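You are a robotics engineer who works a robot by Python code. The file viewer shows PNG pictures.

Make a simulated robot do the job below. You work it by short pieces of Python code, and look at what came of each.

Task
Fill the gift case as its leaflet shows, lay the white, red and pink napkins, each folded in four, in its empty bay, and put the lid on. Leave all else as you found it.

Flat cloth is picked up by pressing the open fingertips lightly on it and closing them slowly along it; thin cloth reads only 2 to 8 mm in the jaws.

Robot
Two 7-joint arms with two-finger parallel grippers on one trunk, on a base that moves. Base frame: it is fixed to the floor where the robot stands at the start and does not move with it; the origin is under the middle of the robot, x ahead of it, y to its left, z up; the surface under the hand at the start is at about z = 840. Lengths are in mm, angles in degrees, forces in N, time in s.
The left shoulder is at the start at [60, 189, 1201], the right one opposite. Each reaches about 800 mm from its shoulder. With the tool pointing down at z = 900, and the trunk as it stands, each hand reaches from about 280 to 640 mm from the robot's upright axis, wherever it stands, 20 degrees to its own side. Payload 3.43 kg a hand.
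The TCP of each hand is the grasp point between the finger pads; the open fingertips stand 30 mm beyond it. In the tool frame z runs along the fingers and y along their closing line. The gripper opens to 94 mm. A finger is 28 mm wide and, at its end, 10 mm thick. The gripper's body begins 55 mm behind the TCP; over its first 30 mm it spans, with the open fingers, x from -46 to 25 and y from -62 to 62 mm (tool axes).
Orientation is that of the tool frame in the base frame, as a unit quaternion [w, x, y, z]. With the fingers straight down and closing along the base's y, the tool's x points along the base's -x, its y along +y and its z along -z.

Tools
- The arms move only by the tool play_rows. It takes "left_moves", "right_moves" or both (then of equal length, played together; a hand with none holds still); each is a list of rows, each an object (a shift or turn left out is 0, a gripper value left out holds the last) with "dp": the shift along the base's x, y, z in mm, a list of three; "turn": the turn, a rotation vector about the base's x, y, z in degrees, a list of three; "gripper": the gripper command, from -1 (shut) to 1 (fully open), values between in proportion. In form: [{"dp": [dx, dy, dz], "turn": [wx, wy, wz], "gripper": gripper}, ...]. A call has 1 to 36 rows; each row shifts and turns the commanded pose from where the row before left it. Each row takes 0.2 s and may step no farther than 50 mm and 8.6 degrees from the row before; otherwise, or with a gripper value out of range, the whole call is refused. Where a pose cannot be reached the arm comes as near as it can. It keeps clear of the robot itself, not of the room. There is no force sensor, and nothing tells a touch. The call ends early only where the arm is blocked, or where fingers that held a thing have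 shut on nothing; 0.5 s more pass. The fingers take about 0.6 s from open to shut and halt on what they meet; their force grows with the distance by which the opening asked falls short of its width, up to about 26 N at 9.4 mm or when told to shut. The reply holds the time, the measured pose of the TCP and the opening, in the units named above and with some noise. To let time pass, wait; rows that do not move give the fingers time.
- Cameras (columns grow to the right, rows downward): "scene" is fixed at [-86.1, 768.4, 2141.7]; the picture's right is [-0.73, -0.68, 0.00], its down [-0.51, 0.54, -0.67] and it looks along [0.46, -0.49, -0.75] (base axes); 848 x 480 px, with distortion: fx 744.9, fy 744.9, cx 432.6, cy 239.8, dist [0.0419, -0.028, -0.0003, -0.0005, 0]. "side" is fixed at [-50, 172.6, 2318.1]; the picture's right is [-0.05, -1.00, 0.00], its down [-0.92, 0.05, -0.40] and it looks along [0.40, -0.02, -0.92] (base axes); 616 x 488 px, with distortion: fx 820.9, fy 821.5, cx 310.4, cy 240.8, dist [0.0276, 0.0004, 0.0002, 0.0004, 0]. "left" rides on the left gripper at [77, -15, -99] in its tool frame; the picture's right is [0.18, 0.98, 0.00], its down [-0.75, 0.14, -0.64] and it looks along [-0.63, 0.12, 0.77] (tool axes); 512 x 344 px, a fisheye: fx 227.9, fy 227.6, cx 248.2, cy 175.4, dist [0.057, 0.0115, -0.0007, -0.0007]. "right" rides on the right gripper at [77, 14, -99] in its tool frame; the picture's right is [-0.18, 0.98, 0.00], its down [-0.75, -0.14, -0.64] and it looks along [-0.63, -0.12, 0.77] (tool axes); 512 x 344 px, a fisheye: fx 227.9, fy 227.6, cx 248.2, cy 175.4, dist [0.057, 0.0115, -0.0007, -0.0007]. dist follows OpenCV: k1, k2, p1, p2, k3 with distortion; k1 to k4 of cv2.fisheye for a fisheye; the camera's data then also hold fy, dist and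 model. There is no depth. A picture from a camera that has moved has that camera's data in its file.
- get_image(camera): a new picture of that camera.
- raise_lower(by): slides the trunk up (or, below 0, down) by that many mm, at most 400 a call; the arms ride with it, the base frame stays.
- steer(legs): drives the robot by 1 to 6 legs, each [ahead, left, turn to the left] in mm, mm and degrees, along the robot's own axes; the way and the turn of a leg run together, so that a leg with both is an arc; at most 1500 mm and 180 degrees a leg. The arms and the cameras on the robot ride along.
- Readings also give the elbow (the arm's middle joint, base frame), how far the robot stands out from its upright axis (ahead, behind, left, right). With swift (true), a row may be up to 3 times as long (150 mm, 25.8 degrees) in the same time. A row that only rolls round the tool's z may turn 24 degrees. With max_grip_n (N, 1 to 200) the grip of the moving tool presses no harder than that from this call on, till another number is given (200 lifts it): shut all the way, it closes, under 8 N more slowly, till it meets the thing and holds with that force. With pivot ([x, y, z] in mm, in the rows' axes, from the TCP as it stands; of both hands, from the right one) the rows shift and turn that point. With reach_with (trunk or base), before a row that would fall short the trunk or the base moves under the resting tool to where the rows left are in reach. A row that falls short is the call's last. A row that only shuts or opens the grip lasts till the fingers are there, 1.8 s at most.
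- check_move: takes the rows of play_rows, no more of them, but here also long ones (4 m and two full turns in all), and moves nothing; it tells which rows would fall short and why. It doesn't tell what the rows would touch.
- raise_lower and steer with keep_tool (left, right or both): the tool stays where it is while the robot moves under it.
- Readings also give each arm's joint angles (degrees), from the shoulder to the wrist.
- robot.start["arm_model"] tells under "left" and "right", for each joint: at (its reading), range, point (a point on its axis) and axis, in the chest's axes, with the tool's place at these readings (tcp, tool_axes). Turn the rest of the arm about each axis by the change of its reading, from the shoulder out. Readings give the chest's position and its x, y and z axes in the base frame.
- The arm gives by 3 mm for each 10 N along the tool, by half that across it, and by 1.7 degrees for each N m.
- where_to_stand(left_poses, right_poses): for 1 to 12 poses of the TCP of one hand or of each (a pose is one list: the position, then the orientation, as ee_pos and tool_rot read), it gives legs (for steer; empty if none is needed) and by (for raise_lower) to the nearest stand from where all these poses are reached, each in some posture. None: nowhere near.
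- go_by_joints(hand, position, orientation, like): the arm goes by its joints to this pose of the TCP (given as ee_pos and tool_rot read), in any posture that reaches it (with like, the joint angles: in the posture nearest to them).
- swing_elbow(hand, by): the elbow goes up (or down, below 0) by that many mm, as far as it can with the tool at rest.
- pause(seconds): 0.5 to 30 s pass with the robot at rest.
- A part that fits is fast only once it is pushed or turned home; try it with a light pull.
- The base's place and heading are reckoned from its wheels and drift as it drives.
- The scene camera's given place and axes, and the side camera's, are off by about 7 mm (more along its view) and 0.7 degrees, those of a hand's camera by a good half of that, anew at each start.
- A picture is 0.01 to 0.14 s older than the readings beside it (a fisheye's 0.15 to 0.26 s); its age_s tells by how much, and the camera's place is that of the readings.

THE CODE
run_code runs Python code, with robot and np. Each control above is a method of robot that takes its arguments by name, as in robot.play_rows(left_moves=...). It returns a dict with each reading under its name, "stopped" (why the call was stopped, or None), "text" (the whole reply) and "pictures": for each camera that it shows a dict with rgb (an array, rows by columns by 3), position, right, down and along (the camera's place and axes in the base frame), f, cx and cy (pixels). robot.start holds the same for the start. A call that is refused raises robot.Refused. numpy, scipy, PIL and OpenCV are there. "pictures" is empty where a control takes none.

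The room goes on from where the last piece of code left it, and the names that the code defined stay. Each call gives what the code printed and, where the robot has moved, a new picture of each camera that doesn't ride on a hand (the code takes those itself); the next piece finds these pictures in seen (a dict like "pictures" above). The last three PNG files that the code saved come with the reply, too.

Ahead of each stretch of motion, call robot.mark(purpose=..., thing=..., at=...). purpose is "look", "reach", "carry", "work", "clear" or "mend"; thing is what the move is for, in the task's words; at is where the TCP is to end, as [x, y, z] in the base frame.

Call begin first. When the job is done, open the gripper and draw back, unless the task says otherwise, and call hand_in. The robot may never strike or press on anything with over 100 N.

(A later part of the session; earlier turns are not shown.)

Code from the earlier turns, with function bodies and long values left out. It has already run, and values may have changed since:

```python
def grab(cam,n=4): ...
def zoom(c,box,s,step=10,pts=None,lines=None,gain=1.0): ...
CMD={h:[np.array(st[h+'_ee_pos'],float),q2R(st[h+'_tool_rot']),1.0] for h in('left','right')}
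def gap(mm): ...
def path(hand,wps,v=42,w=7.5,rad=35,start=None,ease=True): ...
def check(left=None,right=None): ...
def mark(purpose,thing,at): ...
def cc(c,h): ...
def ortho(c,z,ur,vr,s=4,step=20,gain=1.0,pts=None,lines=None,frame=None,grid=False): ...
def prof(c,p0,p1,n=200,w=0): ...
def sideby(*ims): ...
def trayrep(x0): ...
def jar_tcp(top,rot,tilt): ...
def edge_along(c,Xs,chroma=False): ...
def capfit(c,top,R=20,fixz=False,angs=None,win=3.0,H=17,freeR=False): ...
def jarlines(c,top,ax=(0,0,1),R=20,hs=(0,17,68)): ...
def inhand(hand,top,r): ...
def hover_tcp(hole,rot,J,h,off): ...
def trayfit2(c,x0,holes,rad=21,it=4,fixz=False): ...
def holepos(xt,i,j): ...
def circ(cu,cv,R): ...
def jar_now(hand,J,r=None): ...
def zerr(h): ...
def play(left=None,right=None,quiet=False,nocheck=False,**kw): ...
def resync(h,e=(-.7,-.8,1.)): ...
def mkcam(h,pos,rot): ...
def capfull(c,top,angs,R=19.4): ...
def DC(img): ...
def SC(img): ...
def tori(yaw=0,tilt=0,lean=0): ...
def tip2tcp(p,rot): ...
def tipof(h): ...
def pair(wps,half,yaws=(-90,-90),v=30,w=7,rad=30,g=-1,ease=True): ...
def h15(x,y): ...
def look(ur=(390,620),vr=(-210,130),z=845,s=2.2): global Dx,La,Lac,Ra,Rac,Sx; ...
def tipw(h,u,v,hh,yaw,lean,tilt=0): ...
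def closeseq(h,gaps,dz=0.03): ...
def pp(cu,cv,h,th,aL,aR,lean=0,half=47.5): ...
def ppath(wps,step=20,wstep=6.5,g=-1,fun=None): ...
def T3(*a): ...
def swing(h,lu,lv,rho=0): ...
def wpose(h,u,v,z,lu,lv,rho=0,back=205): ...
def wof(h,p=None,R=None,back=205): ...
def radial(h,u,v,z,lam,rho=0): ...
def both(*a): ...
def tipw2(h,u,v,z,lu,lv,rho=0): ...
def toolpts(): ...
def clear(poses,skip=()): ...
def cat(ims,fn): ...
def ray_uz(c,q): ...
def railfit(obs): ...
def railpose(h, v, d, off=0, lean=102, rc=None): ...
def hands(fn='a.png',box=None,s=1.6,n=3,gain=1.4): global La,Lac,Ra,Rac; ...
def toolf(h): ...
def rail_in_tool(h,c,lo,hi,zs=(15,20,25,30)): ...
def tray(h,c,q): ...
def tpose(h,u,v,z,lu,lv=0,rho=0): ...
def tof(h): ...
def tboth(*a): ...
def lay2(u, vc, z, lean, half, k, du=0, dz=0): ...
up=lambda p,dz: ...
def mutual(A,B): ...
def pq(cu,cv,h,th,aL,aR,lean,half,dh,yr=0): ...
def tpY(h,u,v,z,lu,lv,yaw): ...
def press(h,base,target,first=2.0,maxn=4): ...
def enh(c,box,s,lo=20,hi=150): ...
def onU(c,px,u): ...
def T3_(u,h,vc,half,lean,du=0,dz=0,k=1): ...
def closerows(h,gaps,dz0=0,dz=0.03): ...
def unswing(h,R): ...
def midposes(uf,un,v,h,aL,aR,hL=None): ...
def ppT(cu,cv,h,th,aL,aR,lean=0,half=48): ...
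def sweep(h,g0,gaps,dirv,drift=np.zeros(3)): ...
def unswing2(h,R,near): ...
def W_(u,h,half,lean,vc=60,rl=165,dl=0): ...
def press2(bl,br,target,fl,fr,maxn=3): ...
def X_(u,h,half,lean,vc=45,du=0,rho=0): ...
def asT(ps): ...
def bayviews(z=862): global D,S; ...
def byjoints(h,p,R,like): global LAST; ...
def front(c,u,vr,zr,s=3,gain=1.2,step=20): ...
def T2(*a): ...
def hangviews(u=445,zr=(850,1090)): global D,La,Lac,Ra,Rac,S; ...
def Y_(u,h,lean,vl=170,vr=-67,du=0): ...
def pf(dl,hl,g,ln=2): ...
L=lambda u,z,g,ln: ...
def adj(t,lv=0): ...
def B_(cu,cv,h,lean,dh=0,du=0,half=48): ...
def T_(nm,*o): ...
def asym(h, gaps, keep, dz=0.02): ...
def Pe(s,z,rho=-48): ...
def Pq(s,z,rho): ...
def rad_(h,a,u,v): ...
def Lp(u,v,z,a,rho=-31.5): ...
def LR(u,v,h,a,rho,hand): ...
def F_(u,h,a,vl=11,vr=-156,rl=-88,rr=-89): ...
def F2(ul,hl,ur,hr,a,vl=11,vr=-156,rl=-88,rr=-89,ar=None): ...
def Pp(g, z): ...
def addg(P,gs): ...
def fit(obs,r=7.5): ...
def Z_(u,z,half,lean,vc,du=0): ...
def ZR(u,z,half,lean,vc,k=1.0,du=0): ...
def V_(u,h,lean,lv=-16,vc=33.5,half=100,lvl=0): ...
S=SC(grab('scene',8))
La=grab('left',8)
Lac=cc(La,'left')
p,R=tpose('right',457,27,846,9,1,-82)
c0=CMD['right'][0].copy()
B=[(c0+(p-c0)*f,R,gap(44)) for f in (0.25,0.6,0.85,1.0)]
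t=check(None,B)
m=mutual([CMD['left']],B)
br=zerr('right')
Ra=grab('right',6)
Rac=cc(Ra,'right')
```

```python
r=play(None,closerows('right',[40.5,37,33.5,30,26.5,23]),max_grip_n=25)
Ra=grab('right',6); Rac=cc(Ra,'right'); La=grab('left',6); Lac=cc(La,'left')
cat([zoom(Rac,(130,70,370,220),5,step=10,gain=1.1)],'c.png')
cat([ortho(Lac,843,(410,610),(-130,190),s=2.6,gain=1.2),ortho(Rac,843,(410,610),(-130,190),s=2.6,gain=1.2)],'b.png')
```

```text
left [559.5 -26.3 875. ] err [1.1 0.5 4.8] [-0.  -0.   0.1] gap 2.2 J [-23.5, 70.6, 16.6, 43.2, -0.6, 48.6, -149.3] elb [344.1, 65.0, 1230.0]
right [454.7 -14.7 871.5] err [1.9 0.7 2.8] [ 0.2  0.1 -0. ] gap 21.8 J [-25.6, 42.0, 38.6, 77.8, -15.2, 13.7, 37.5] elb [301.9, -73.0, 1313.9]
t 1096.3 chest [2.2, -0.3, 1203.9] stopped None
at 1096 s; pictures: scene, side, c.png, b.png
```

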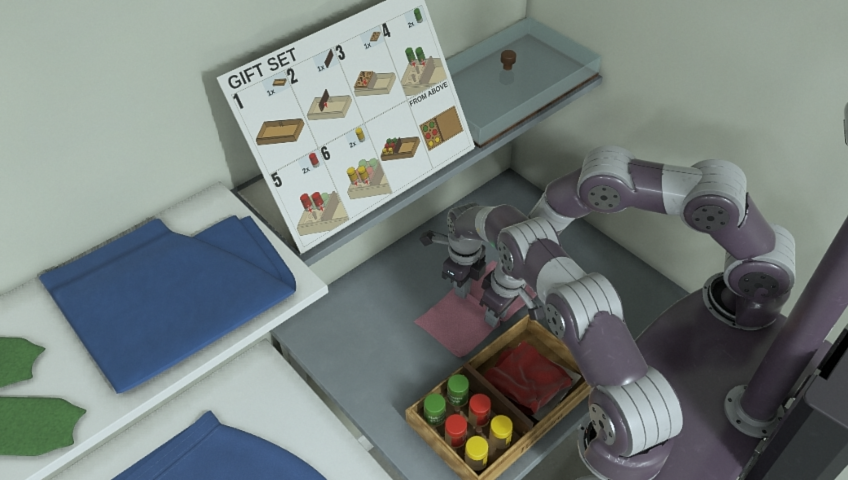

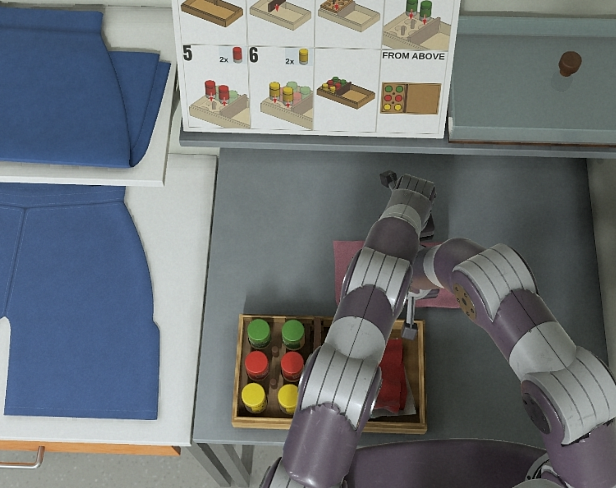

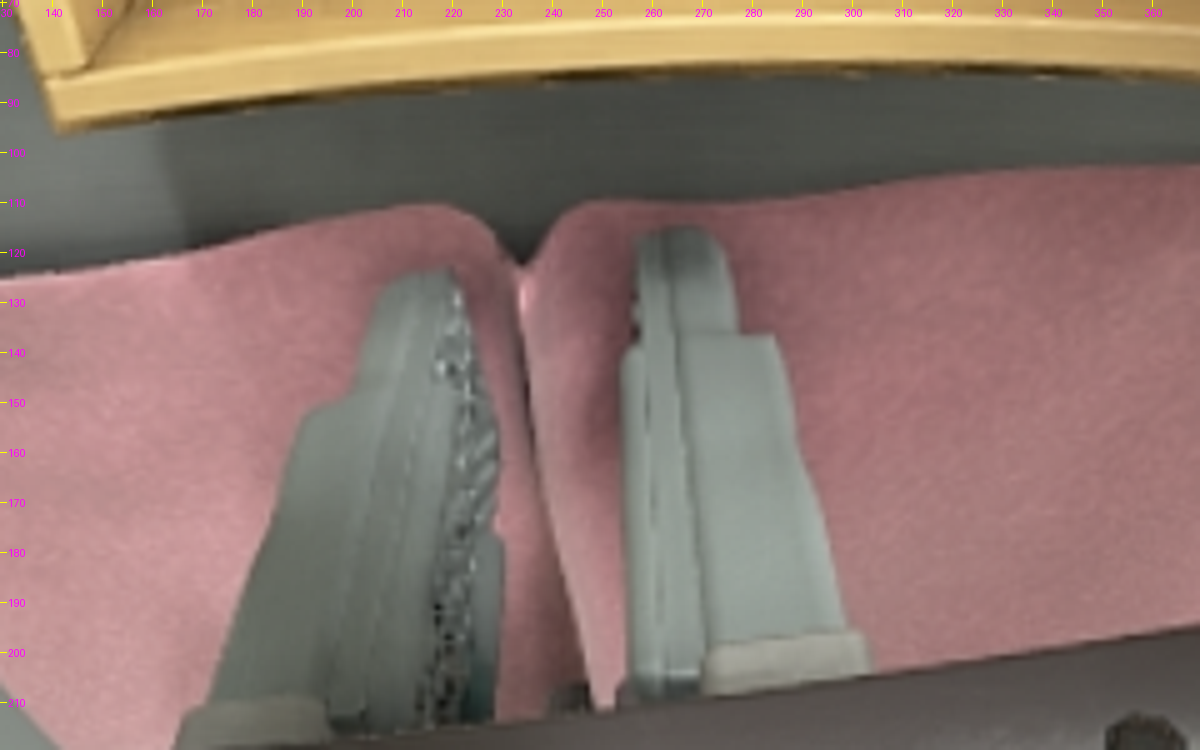

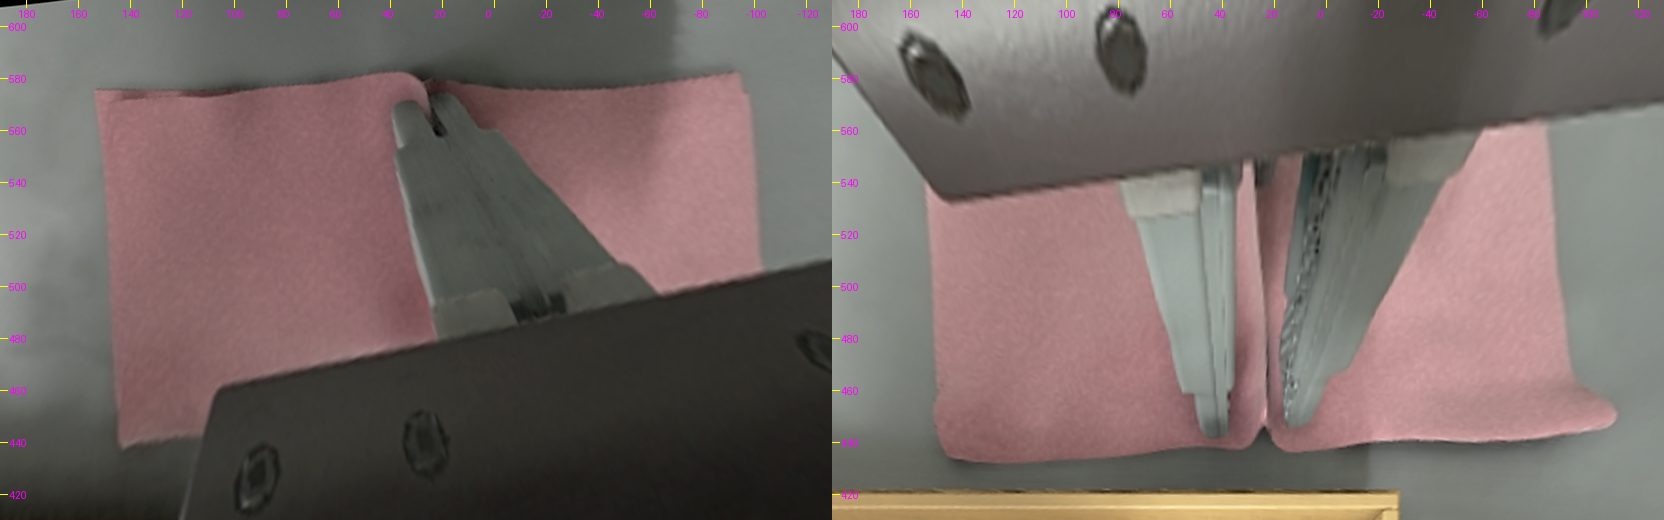

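```python
r=play(None,closerows('right',[19,15.5,12,-1]),max_grip_n=25)
Ra=grab('right',6); Rac=cc(Ra,'right'); La=grab('left',6); Lac=cc(La,'left')
cat([zoom(Rac,(130,70,370,220),4,step=10,gain=1.1)],'c.png')
cat([ortho(Lac,843,(410,610),(-130,190),s=2.6,gain=1.2),ortho(Rac,843,(410,610),(-130,190),s=2.6,gain=1.2)],'b.png')
print(tof('left'),tof('right'))
```

```text
left [559.4 -26.3 875. ] err [1.  0.5 4.8] [-0.  -0.   0.1] gap 2.2 J [-23.5, 70.7, 16.5, 43.2, -0.6, 48.6, -149.3] elb [344.1, 65.0, 1230.0]
right [455.  -15.  871.5] err [2.2 0.4 2.9] [ 0.3  0.  -0. ] gap 2.1 J [-25.5, 42.0, 38.6, 77.9, -15.2, 13.5, 37.5] elb [301.9, -73.0, 1313.9]
t 1102.7 chest [2.0, 0.1, 1204.0] stopped None
[559.   25.  840.2   1.    0.2 -78. ] [457.  27. 839.   9.   1. -82.]
at 1103 s; pictures: scene, side, c.png, b.png
```

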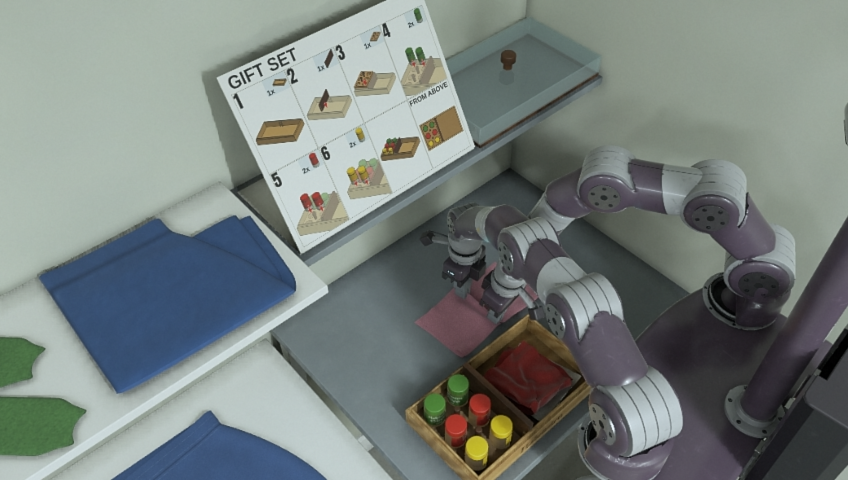

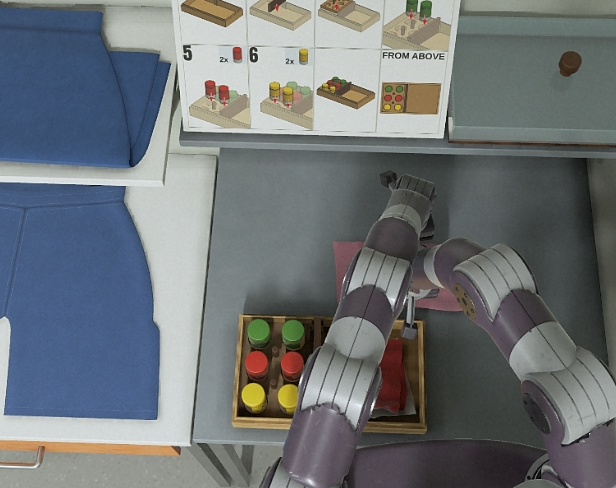

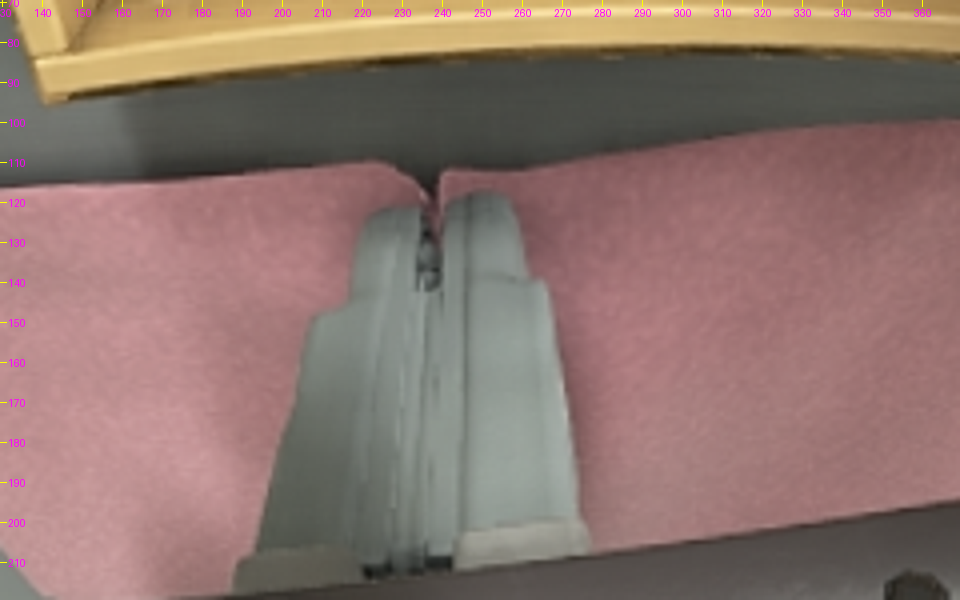

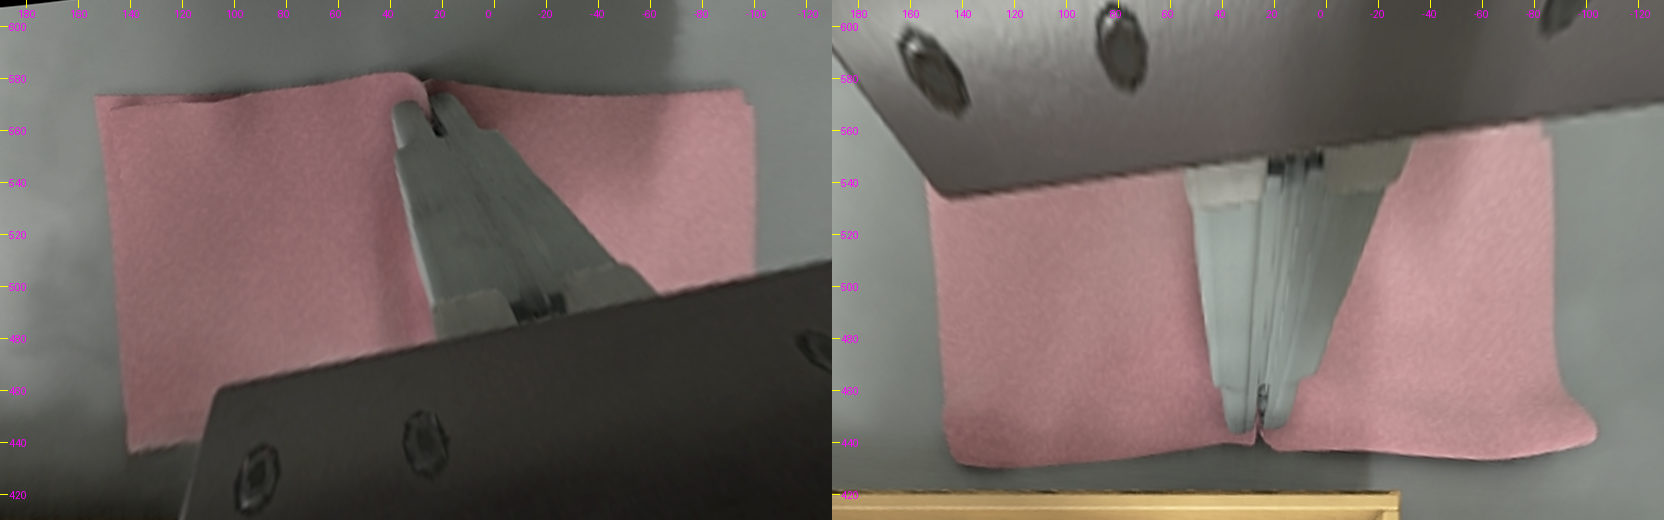

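```python
cur=np.r_[tof('left'),tof('right')]
t=cur.copy(); t[2]+=36; t[8]+=38
A,B=ppath([cur,t],step=6,wstep=4,fun=tboth)
print(len(A),check(A,B),min(mutual(A,B)))
mark('work','pink napkin',A[-1][0])
r=play(A,B,max_grip_n=25)
Ra=grab('right',8); Rac=cc(Ra,'right'); La=grab('left',8); Lac=cc(La,'left')
cat([zoom(Lac,(90,40,400,220),4.5,step=10,gain=1.6)],'c.png')
cat([ortho(Lac,843,(410,610),(-130,190),s=2.6,gain=1.2),ortho(Rac,843,(410,610),(-130,190),s=2.6,gain=1.2)],'b.png')
cat([zoom(Rac,(90,50,400,220),4,step=10,gain=1.1)],'a.png')
```

```text
9 every row is in reach 27
left [559.3 -26.7 909.4] err [0.9 0.1 3.2] [-0.1  0.1  0.1] gap 2.2 J [-23.6, 65.0, 17.2, 46.6, -0.6, 50.2, -149.3] elb [339.8, 65.9, 1258.9]
right [454.5 -14.9 908. ] err [1.7 0.5 1.4] [ 0.3  0.  -0. ] gap 2.1 J [-25.7, 36.2, 37.4, 82.1, -13.1, 16.3, 35.3] elb [290.9, -77.8, 1343.8]
t 1105.0 chest [2.9, 0.0, 1204.0] stopped None
at 1105 s; pictures: scene, side, c.png, b.png, a.png
```

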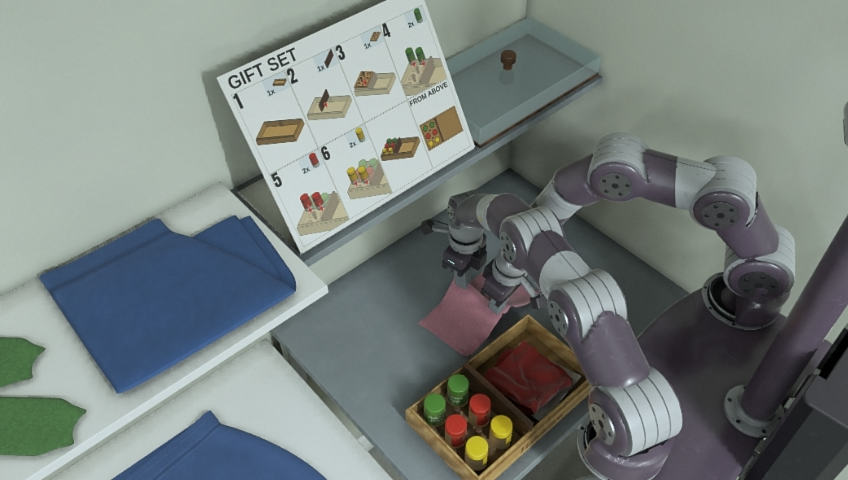

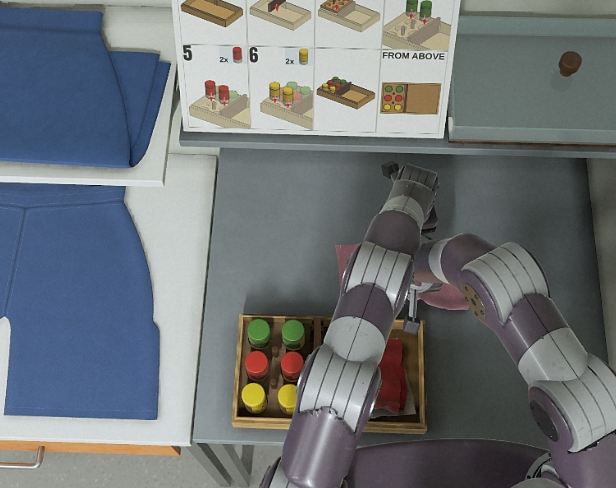

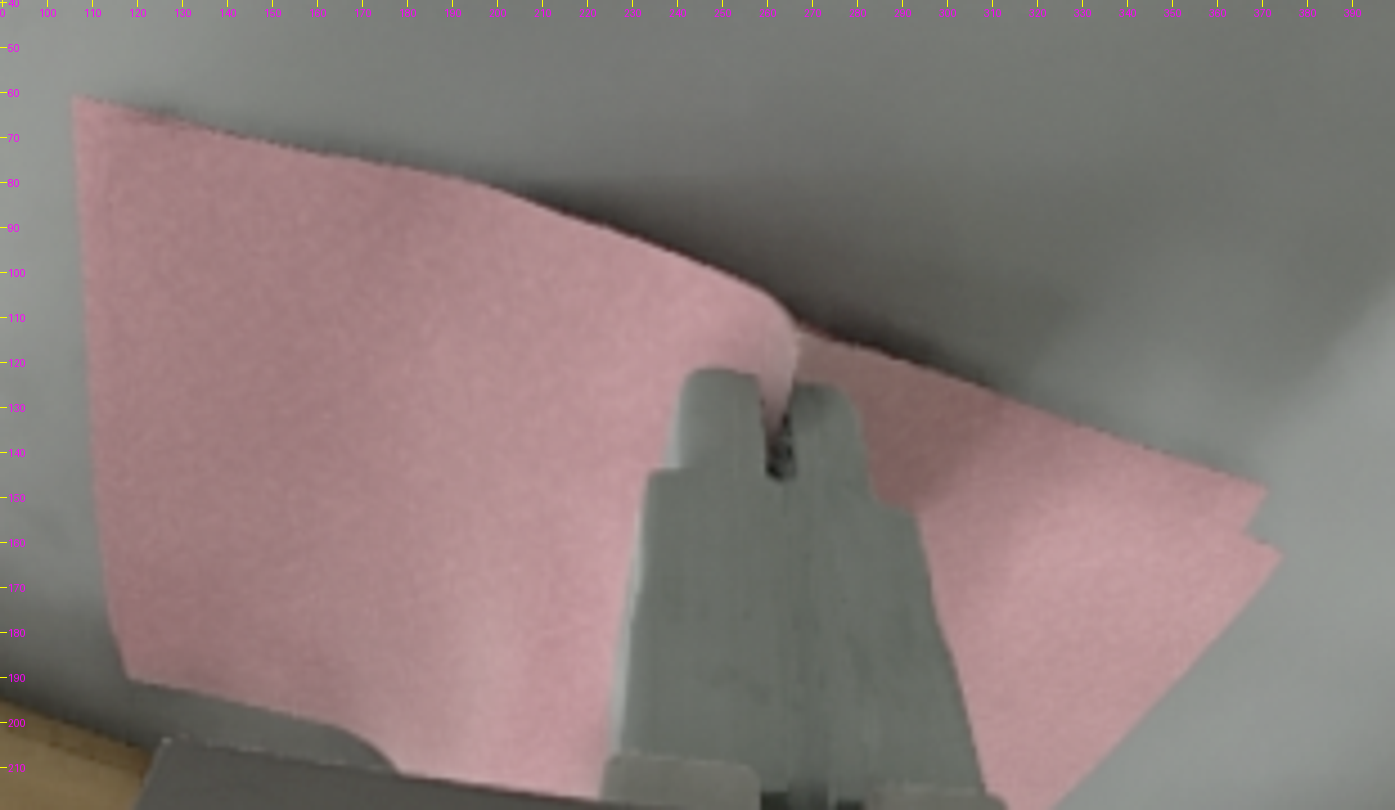

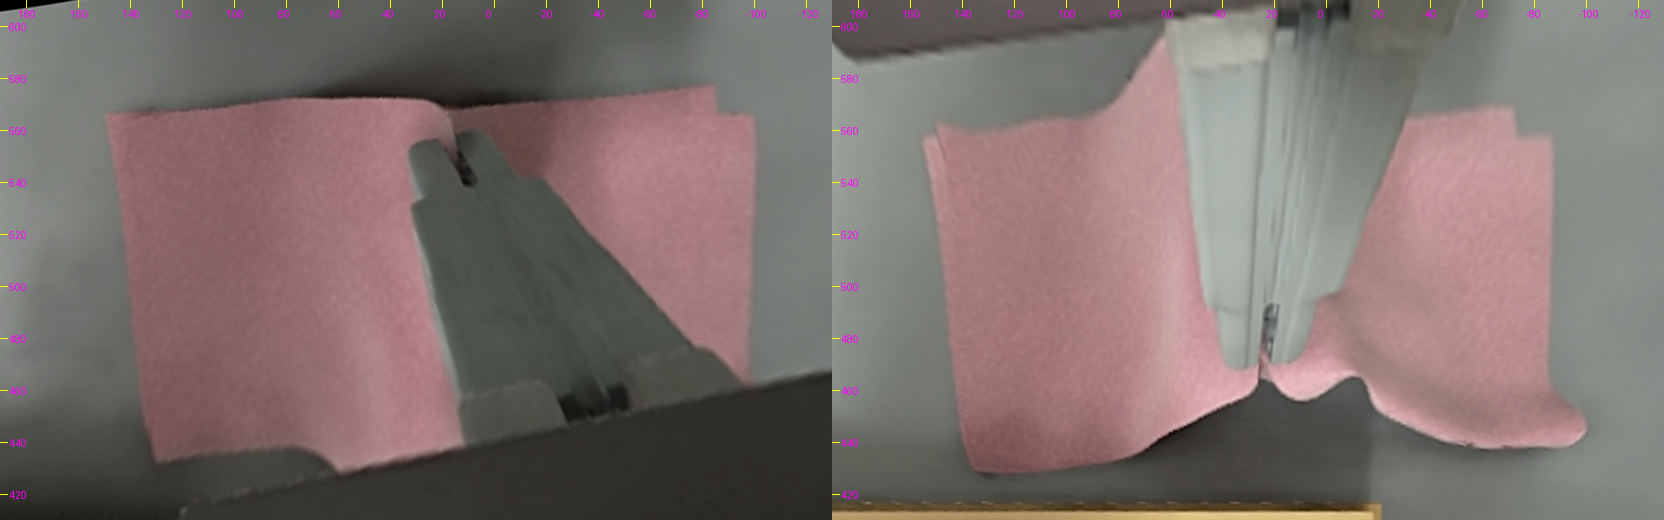

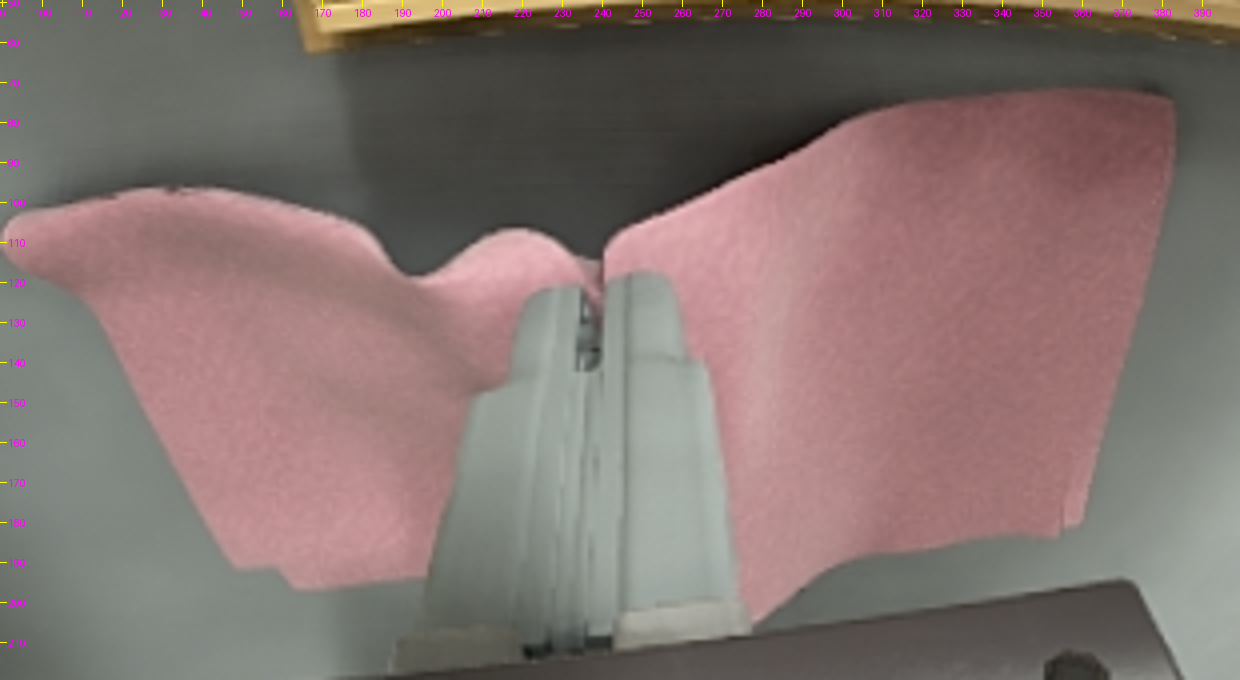

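```python
cur=np.r_[tof('left'),tof('right')]
t=cur.copy(); t[2]+=15; t[8]+=21; t[0]-=3; t[6]-=1.5
A,B=ppath([cur,t],step=6,wstep=4,fun=tboth)
print(len(A),check(A,B),min(mutual(A,B)),clear(A))
r=play(A,B,max_grip_n=25)
Ra=grab('right',8); Rac=cc(Ra,'right'); La=grab('left',8); Lac=cc(La,'left')
cat([zoom(Lac,(110,40,400,220),4.5,step=10,gain=1.6)],'c.png')
cat([ortho(Lac,843,(410,610),(-130,190),s=2.6,gain=1.2),ortho(Rac,843,(410,610),(-130,190),s=2.6,gain=1.2)],'b.png')
cat([zoom(Rac,(90,50,400,220),4,step=10,gain=1.1)],'a.png')
```

```text
5 every row is in reach 27 {'shelf': (61, 4), 'leaflet': (76, 4), 'wshelf': (338, 4), 'wall': (295, 0), 'case': (115, 0), 'jars': (157, 0), 'table': (38, 0)}
left [556.7 -26.2 924.8] err [1.3 0.3 3.6] [-0.  -0.   0.1] gap 2.2 J [-23.7, 61.9, 17.8, 48.8, -0.6, 50.4, -149.2] elb [337.0, 67.1, 1273.1]
right [452.6 -15.9 928.7] err [ 1.3 -0.6  1.1] [ 0.3  0.1 -0. ] gap 2.1 J [-25.6, 33.0, 36.7, 84.4, -11.8, 17.9, 34.0] elb [282.9, -81.8, 1360.0]
t 1106.3 chest [2.8, 0.0, 1204.0] stopped None
at 1106 s; pictures: scene, side, c.png, b.png, a.png
```

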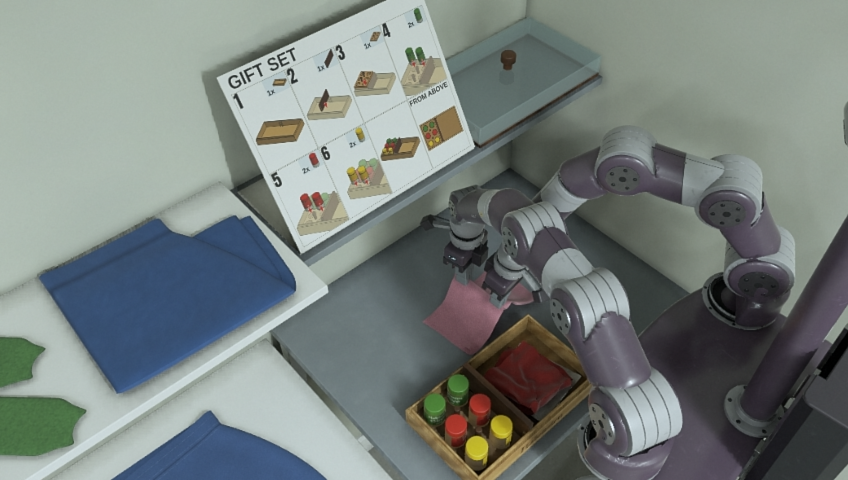

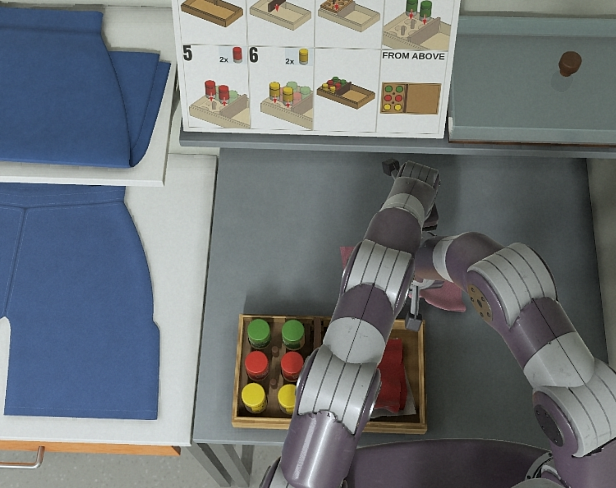

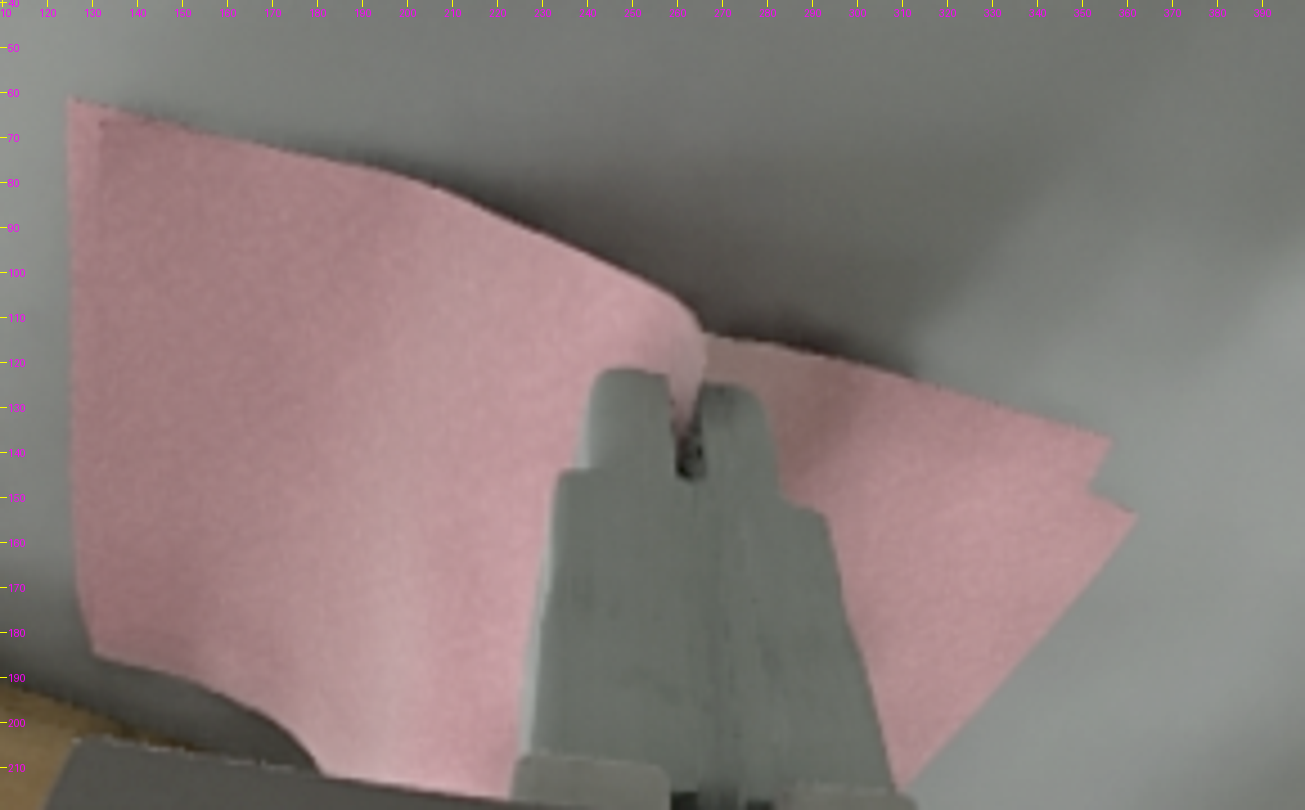

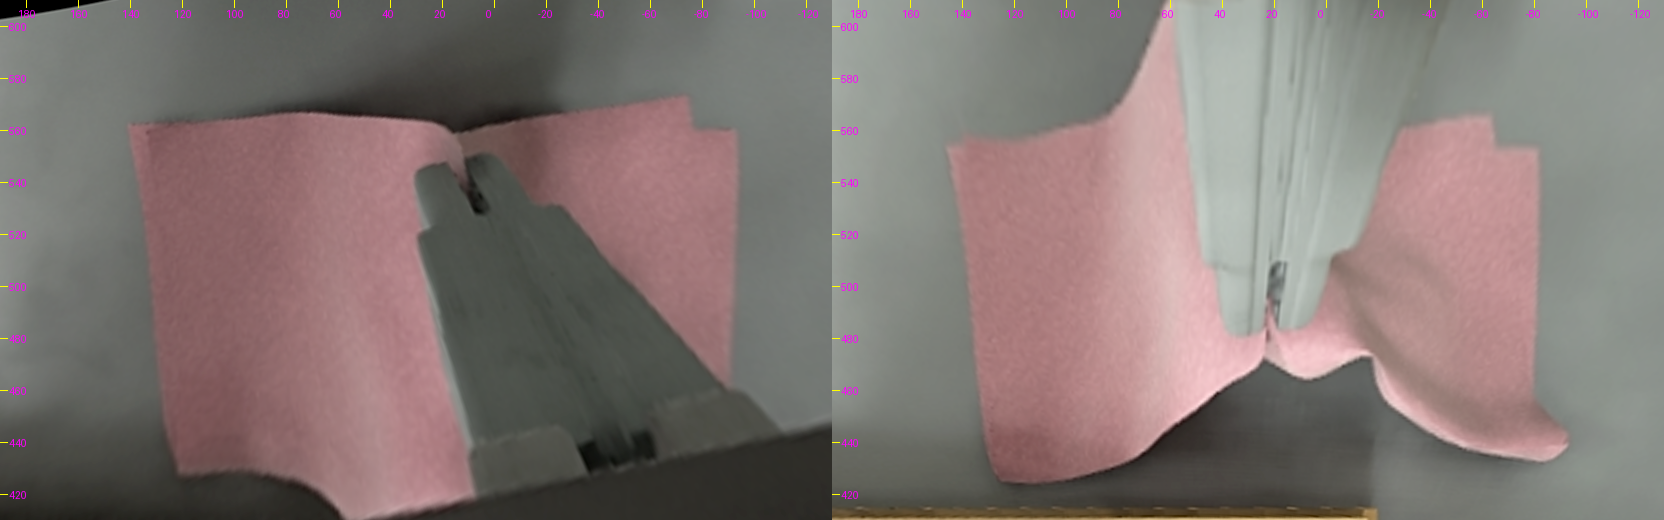

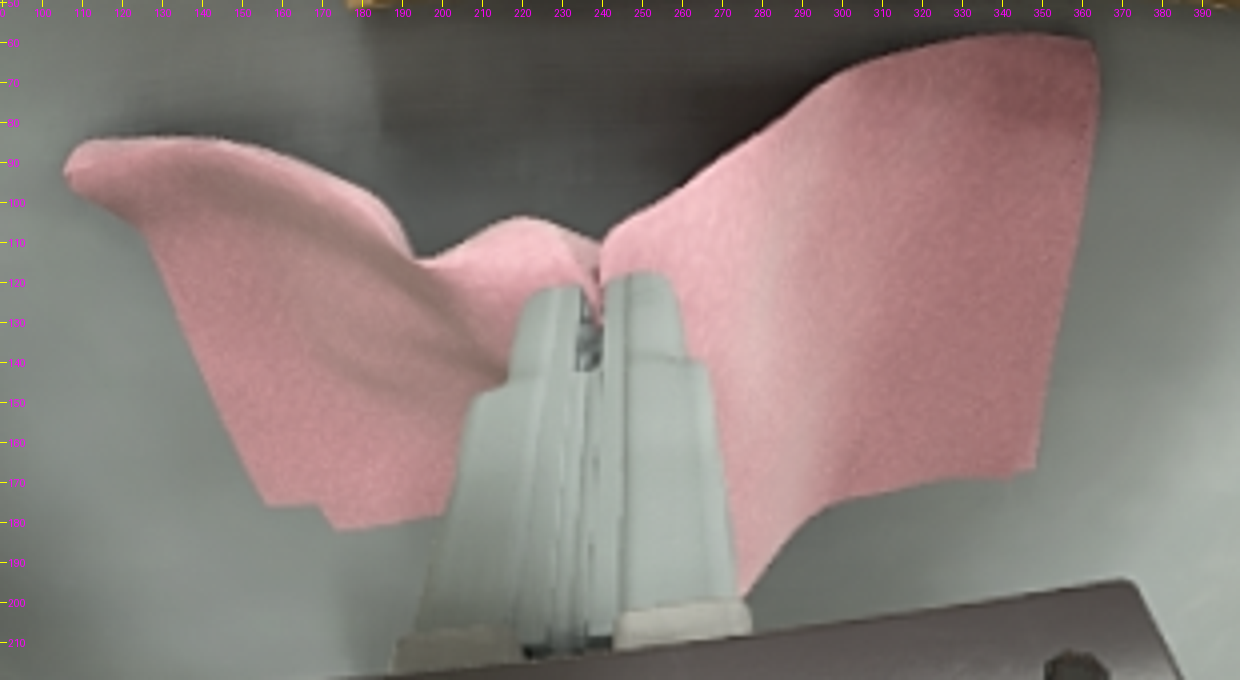

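```python
cur=np.r_[tof('left'),tof('right')]; print(cur.round(1))
L=[(556,25,886,-1),(556,25,880,16),(555,25,873,36),(553,24.5,866,54),(551,24,859,66),(550,24,854,68),(550,24,852.5,68)]
A=[(*tpose('left',u,v,z,1,0.2,-78),-1 if g==-1 else gap(g)) for u,v,z,g in L]
B=[(*tpose('right',cur[6],cur[7],cur[8]-6*f,9+3*f,1+3*f,-82),-1) for f in (0.1,0.25,0.45,0.65,0.85,1,1)]
t=check(A,B); m=mutual(A,B); print(t,m)
assert 'every row' in t and min(m)>=17
mark('reach','pink napkin',A[-1][0])
r=play(A,B,max_grip_n=25)
Ra=grab('right',8); Rac=cc(Ra,'right'); La=grab('left',8); Lac=cc(La,'left')
cat([zoom(Lac,(90,40,410,220),4.5,step=10,gain=1.6)],'c.png')
cat([ortho(Lac,843,(410,610),(-130,190),s=2.6,gain=1.2),ortho(Rac,843,(410,610),(-130,190),s=2.6,gain=1.2)],'b.png')
cat([zoom(Rac,(90,50,400,220),4,step=10,gain=1.1)],'a.png')
```

```text
[556.   25.  891.2   1.    0.2 -78.  455.5  27.  898.    9.    1.  -82. ]
every row is in reach [27, 26, 24, 25, 23, 21, 21]
left [550.5 -26.7 886.1] err [1.2 0.3 3.6] [-0.  -0.   0.1] gap 68.6 J [-24.0, 66.1, 18.7, 47.3, -0.7, 47.0, -148.8] elb [340.0, 64.0, 1248.0]
right [451.  -16.9 922.6] err [ 1.4 -0.2  1.4] [0.  0.3 0.2] gap 2.1 J [-25.0, 31.5, 39.2, 86.3, -12.8, 11.1, 34.4] elb [281.0, -85.8, 1360.2]
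t 1108.3 chest [2.8, -0.1, 1204.0] stopped None
at 1108 s; pictures: scene, side, c.png, b.png, a.png
```

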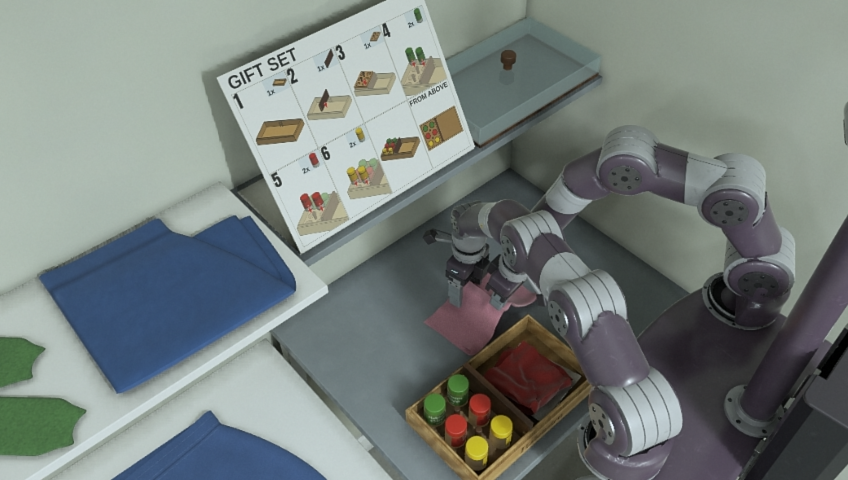

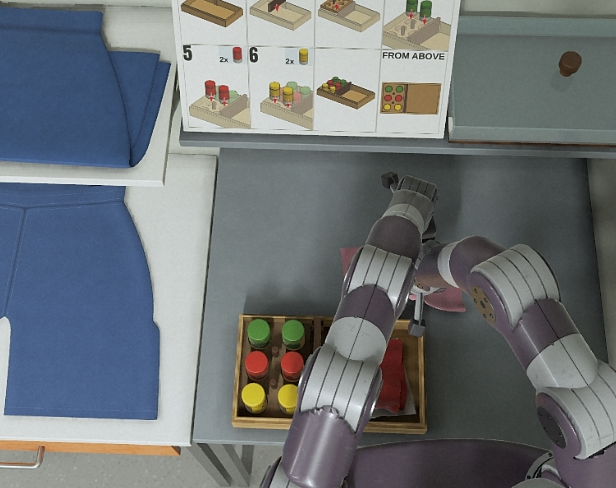

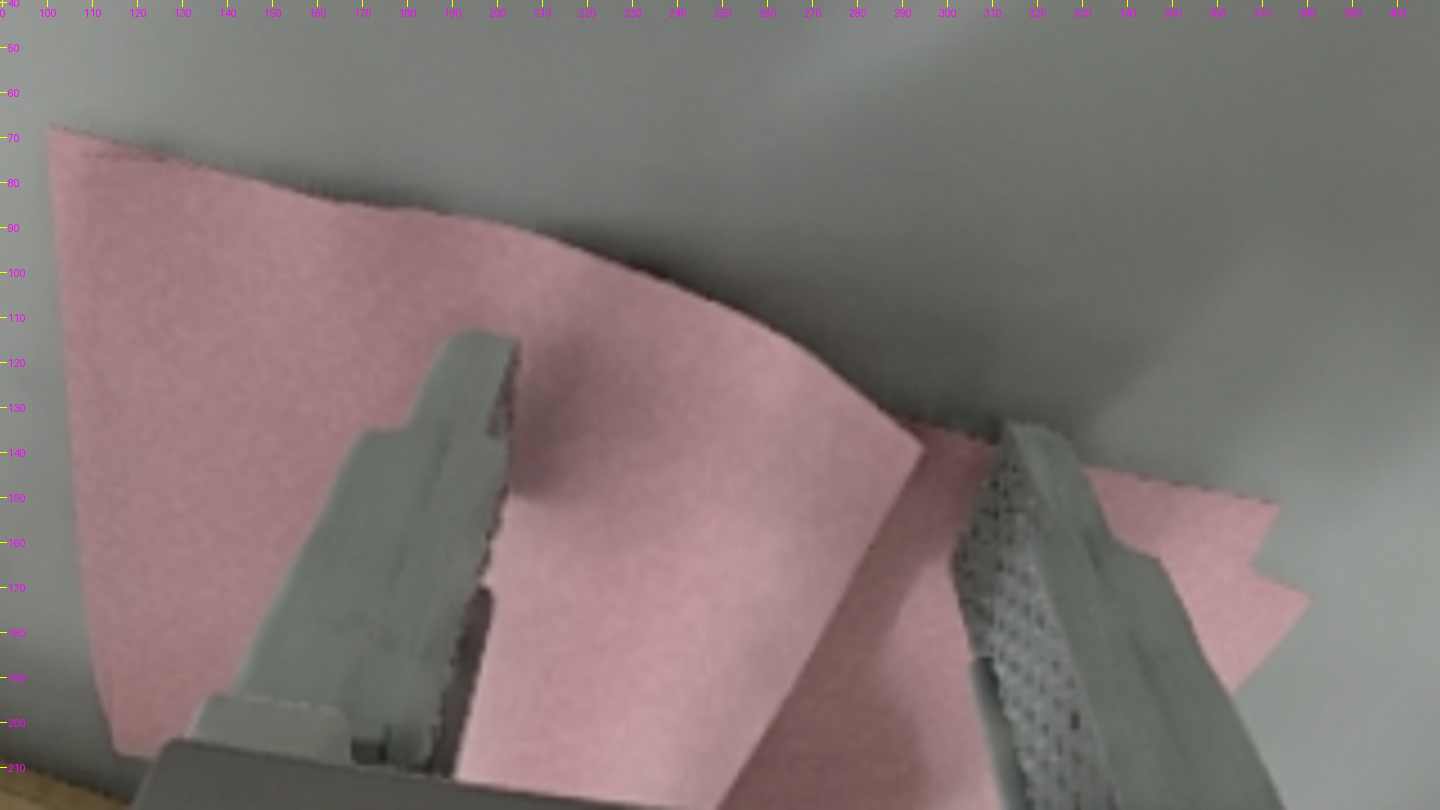

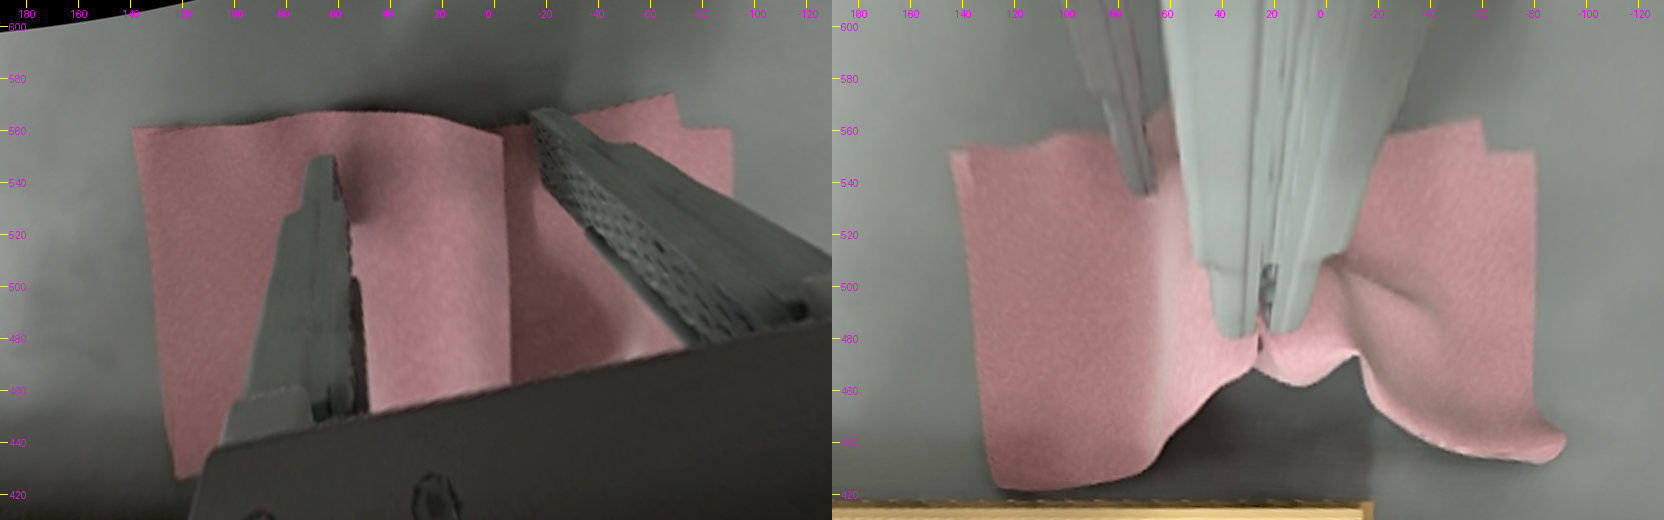

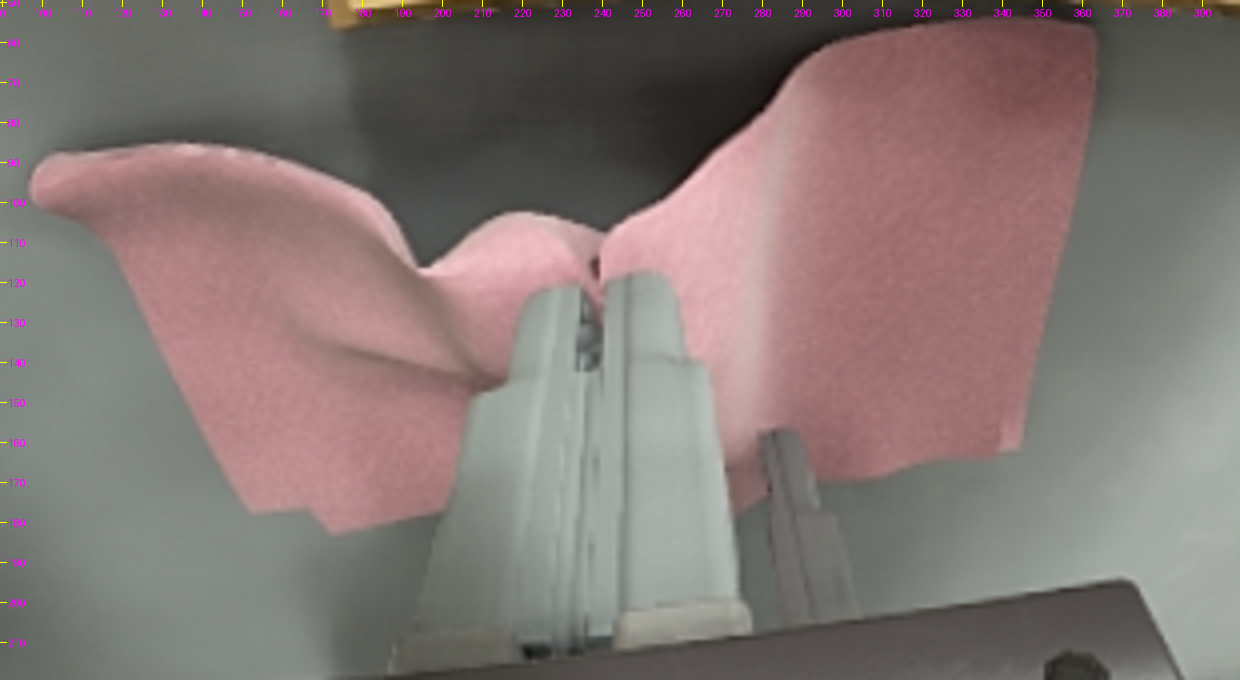

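```python
L=[(549.5,25,850,62),(549,25.5,848,56),(549,26,847.5,50),(549,26,847.5,44),(549,26,847.5,38),(549,26,847.5,32),(549,26,847.5,26),(549,26,847.5,21)]
A=[(*tpose('left',u,v,z,1,0.2,-78),gap(g)) for u,v,z,g in L]
t=check(A,None); m=mutual(A,[CMD['right']]); print(t,m)
assert 'every row' in t and min(m)>=17
r=play(A,None,max_grip_n=25)
Ra=grab('right',8); Rac=cc(Ra,'right'); La=grab('left',8); Lac=cc(La,'left')
cat([zoom(Lac,(90,40,410,220),4.5,step=10,gain=1.6)],'c.png')
cat([ortho(Lac,843,(410,610),(-130,190),s=2.6,gain=1.2),ortho(Rac,843,(410,610),(-130,190),s=2.6,gain=1.2)],'b.png')
```

```text
every row is in reach [21, 20, 20, 20, 20, 20, 20, 20]
left [549.6 -24.3 881.2] err [1.1 0.6 3.7] [ 0.1 -0.1 -0. ] gap 20.6 J [-23.9, 66.2, 19.2, 47.4, -0.9, 46.0, -148.7] elb [339.9, 65.0, 1246.1]
right [450.9 -16.9 922.6] err [ 1.3 -0.2  1.4] [0.  0.3 0.2] gap 2.1 J [-25.0, 31.5, 39.2, 86.3, -12.8, 11.1, 34.4] elb [281.0, -85.8, 1360.2]
t 1111.6 chest [2.7, -0.1, 1204.0] stopped None
at 1112 s; pictures: scene, side, c.png, b.png
```

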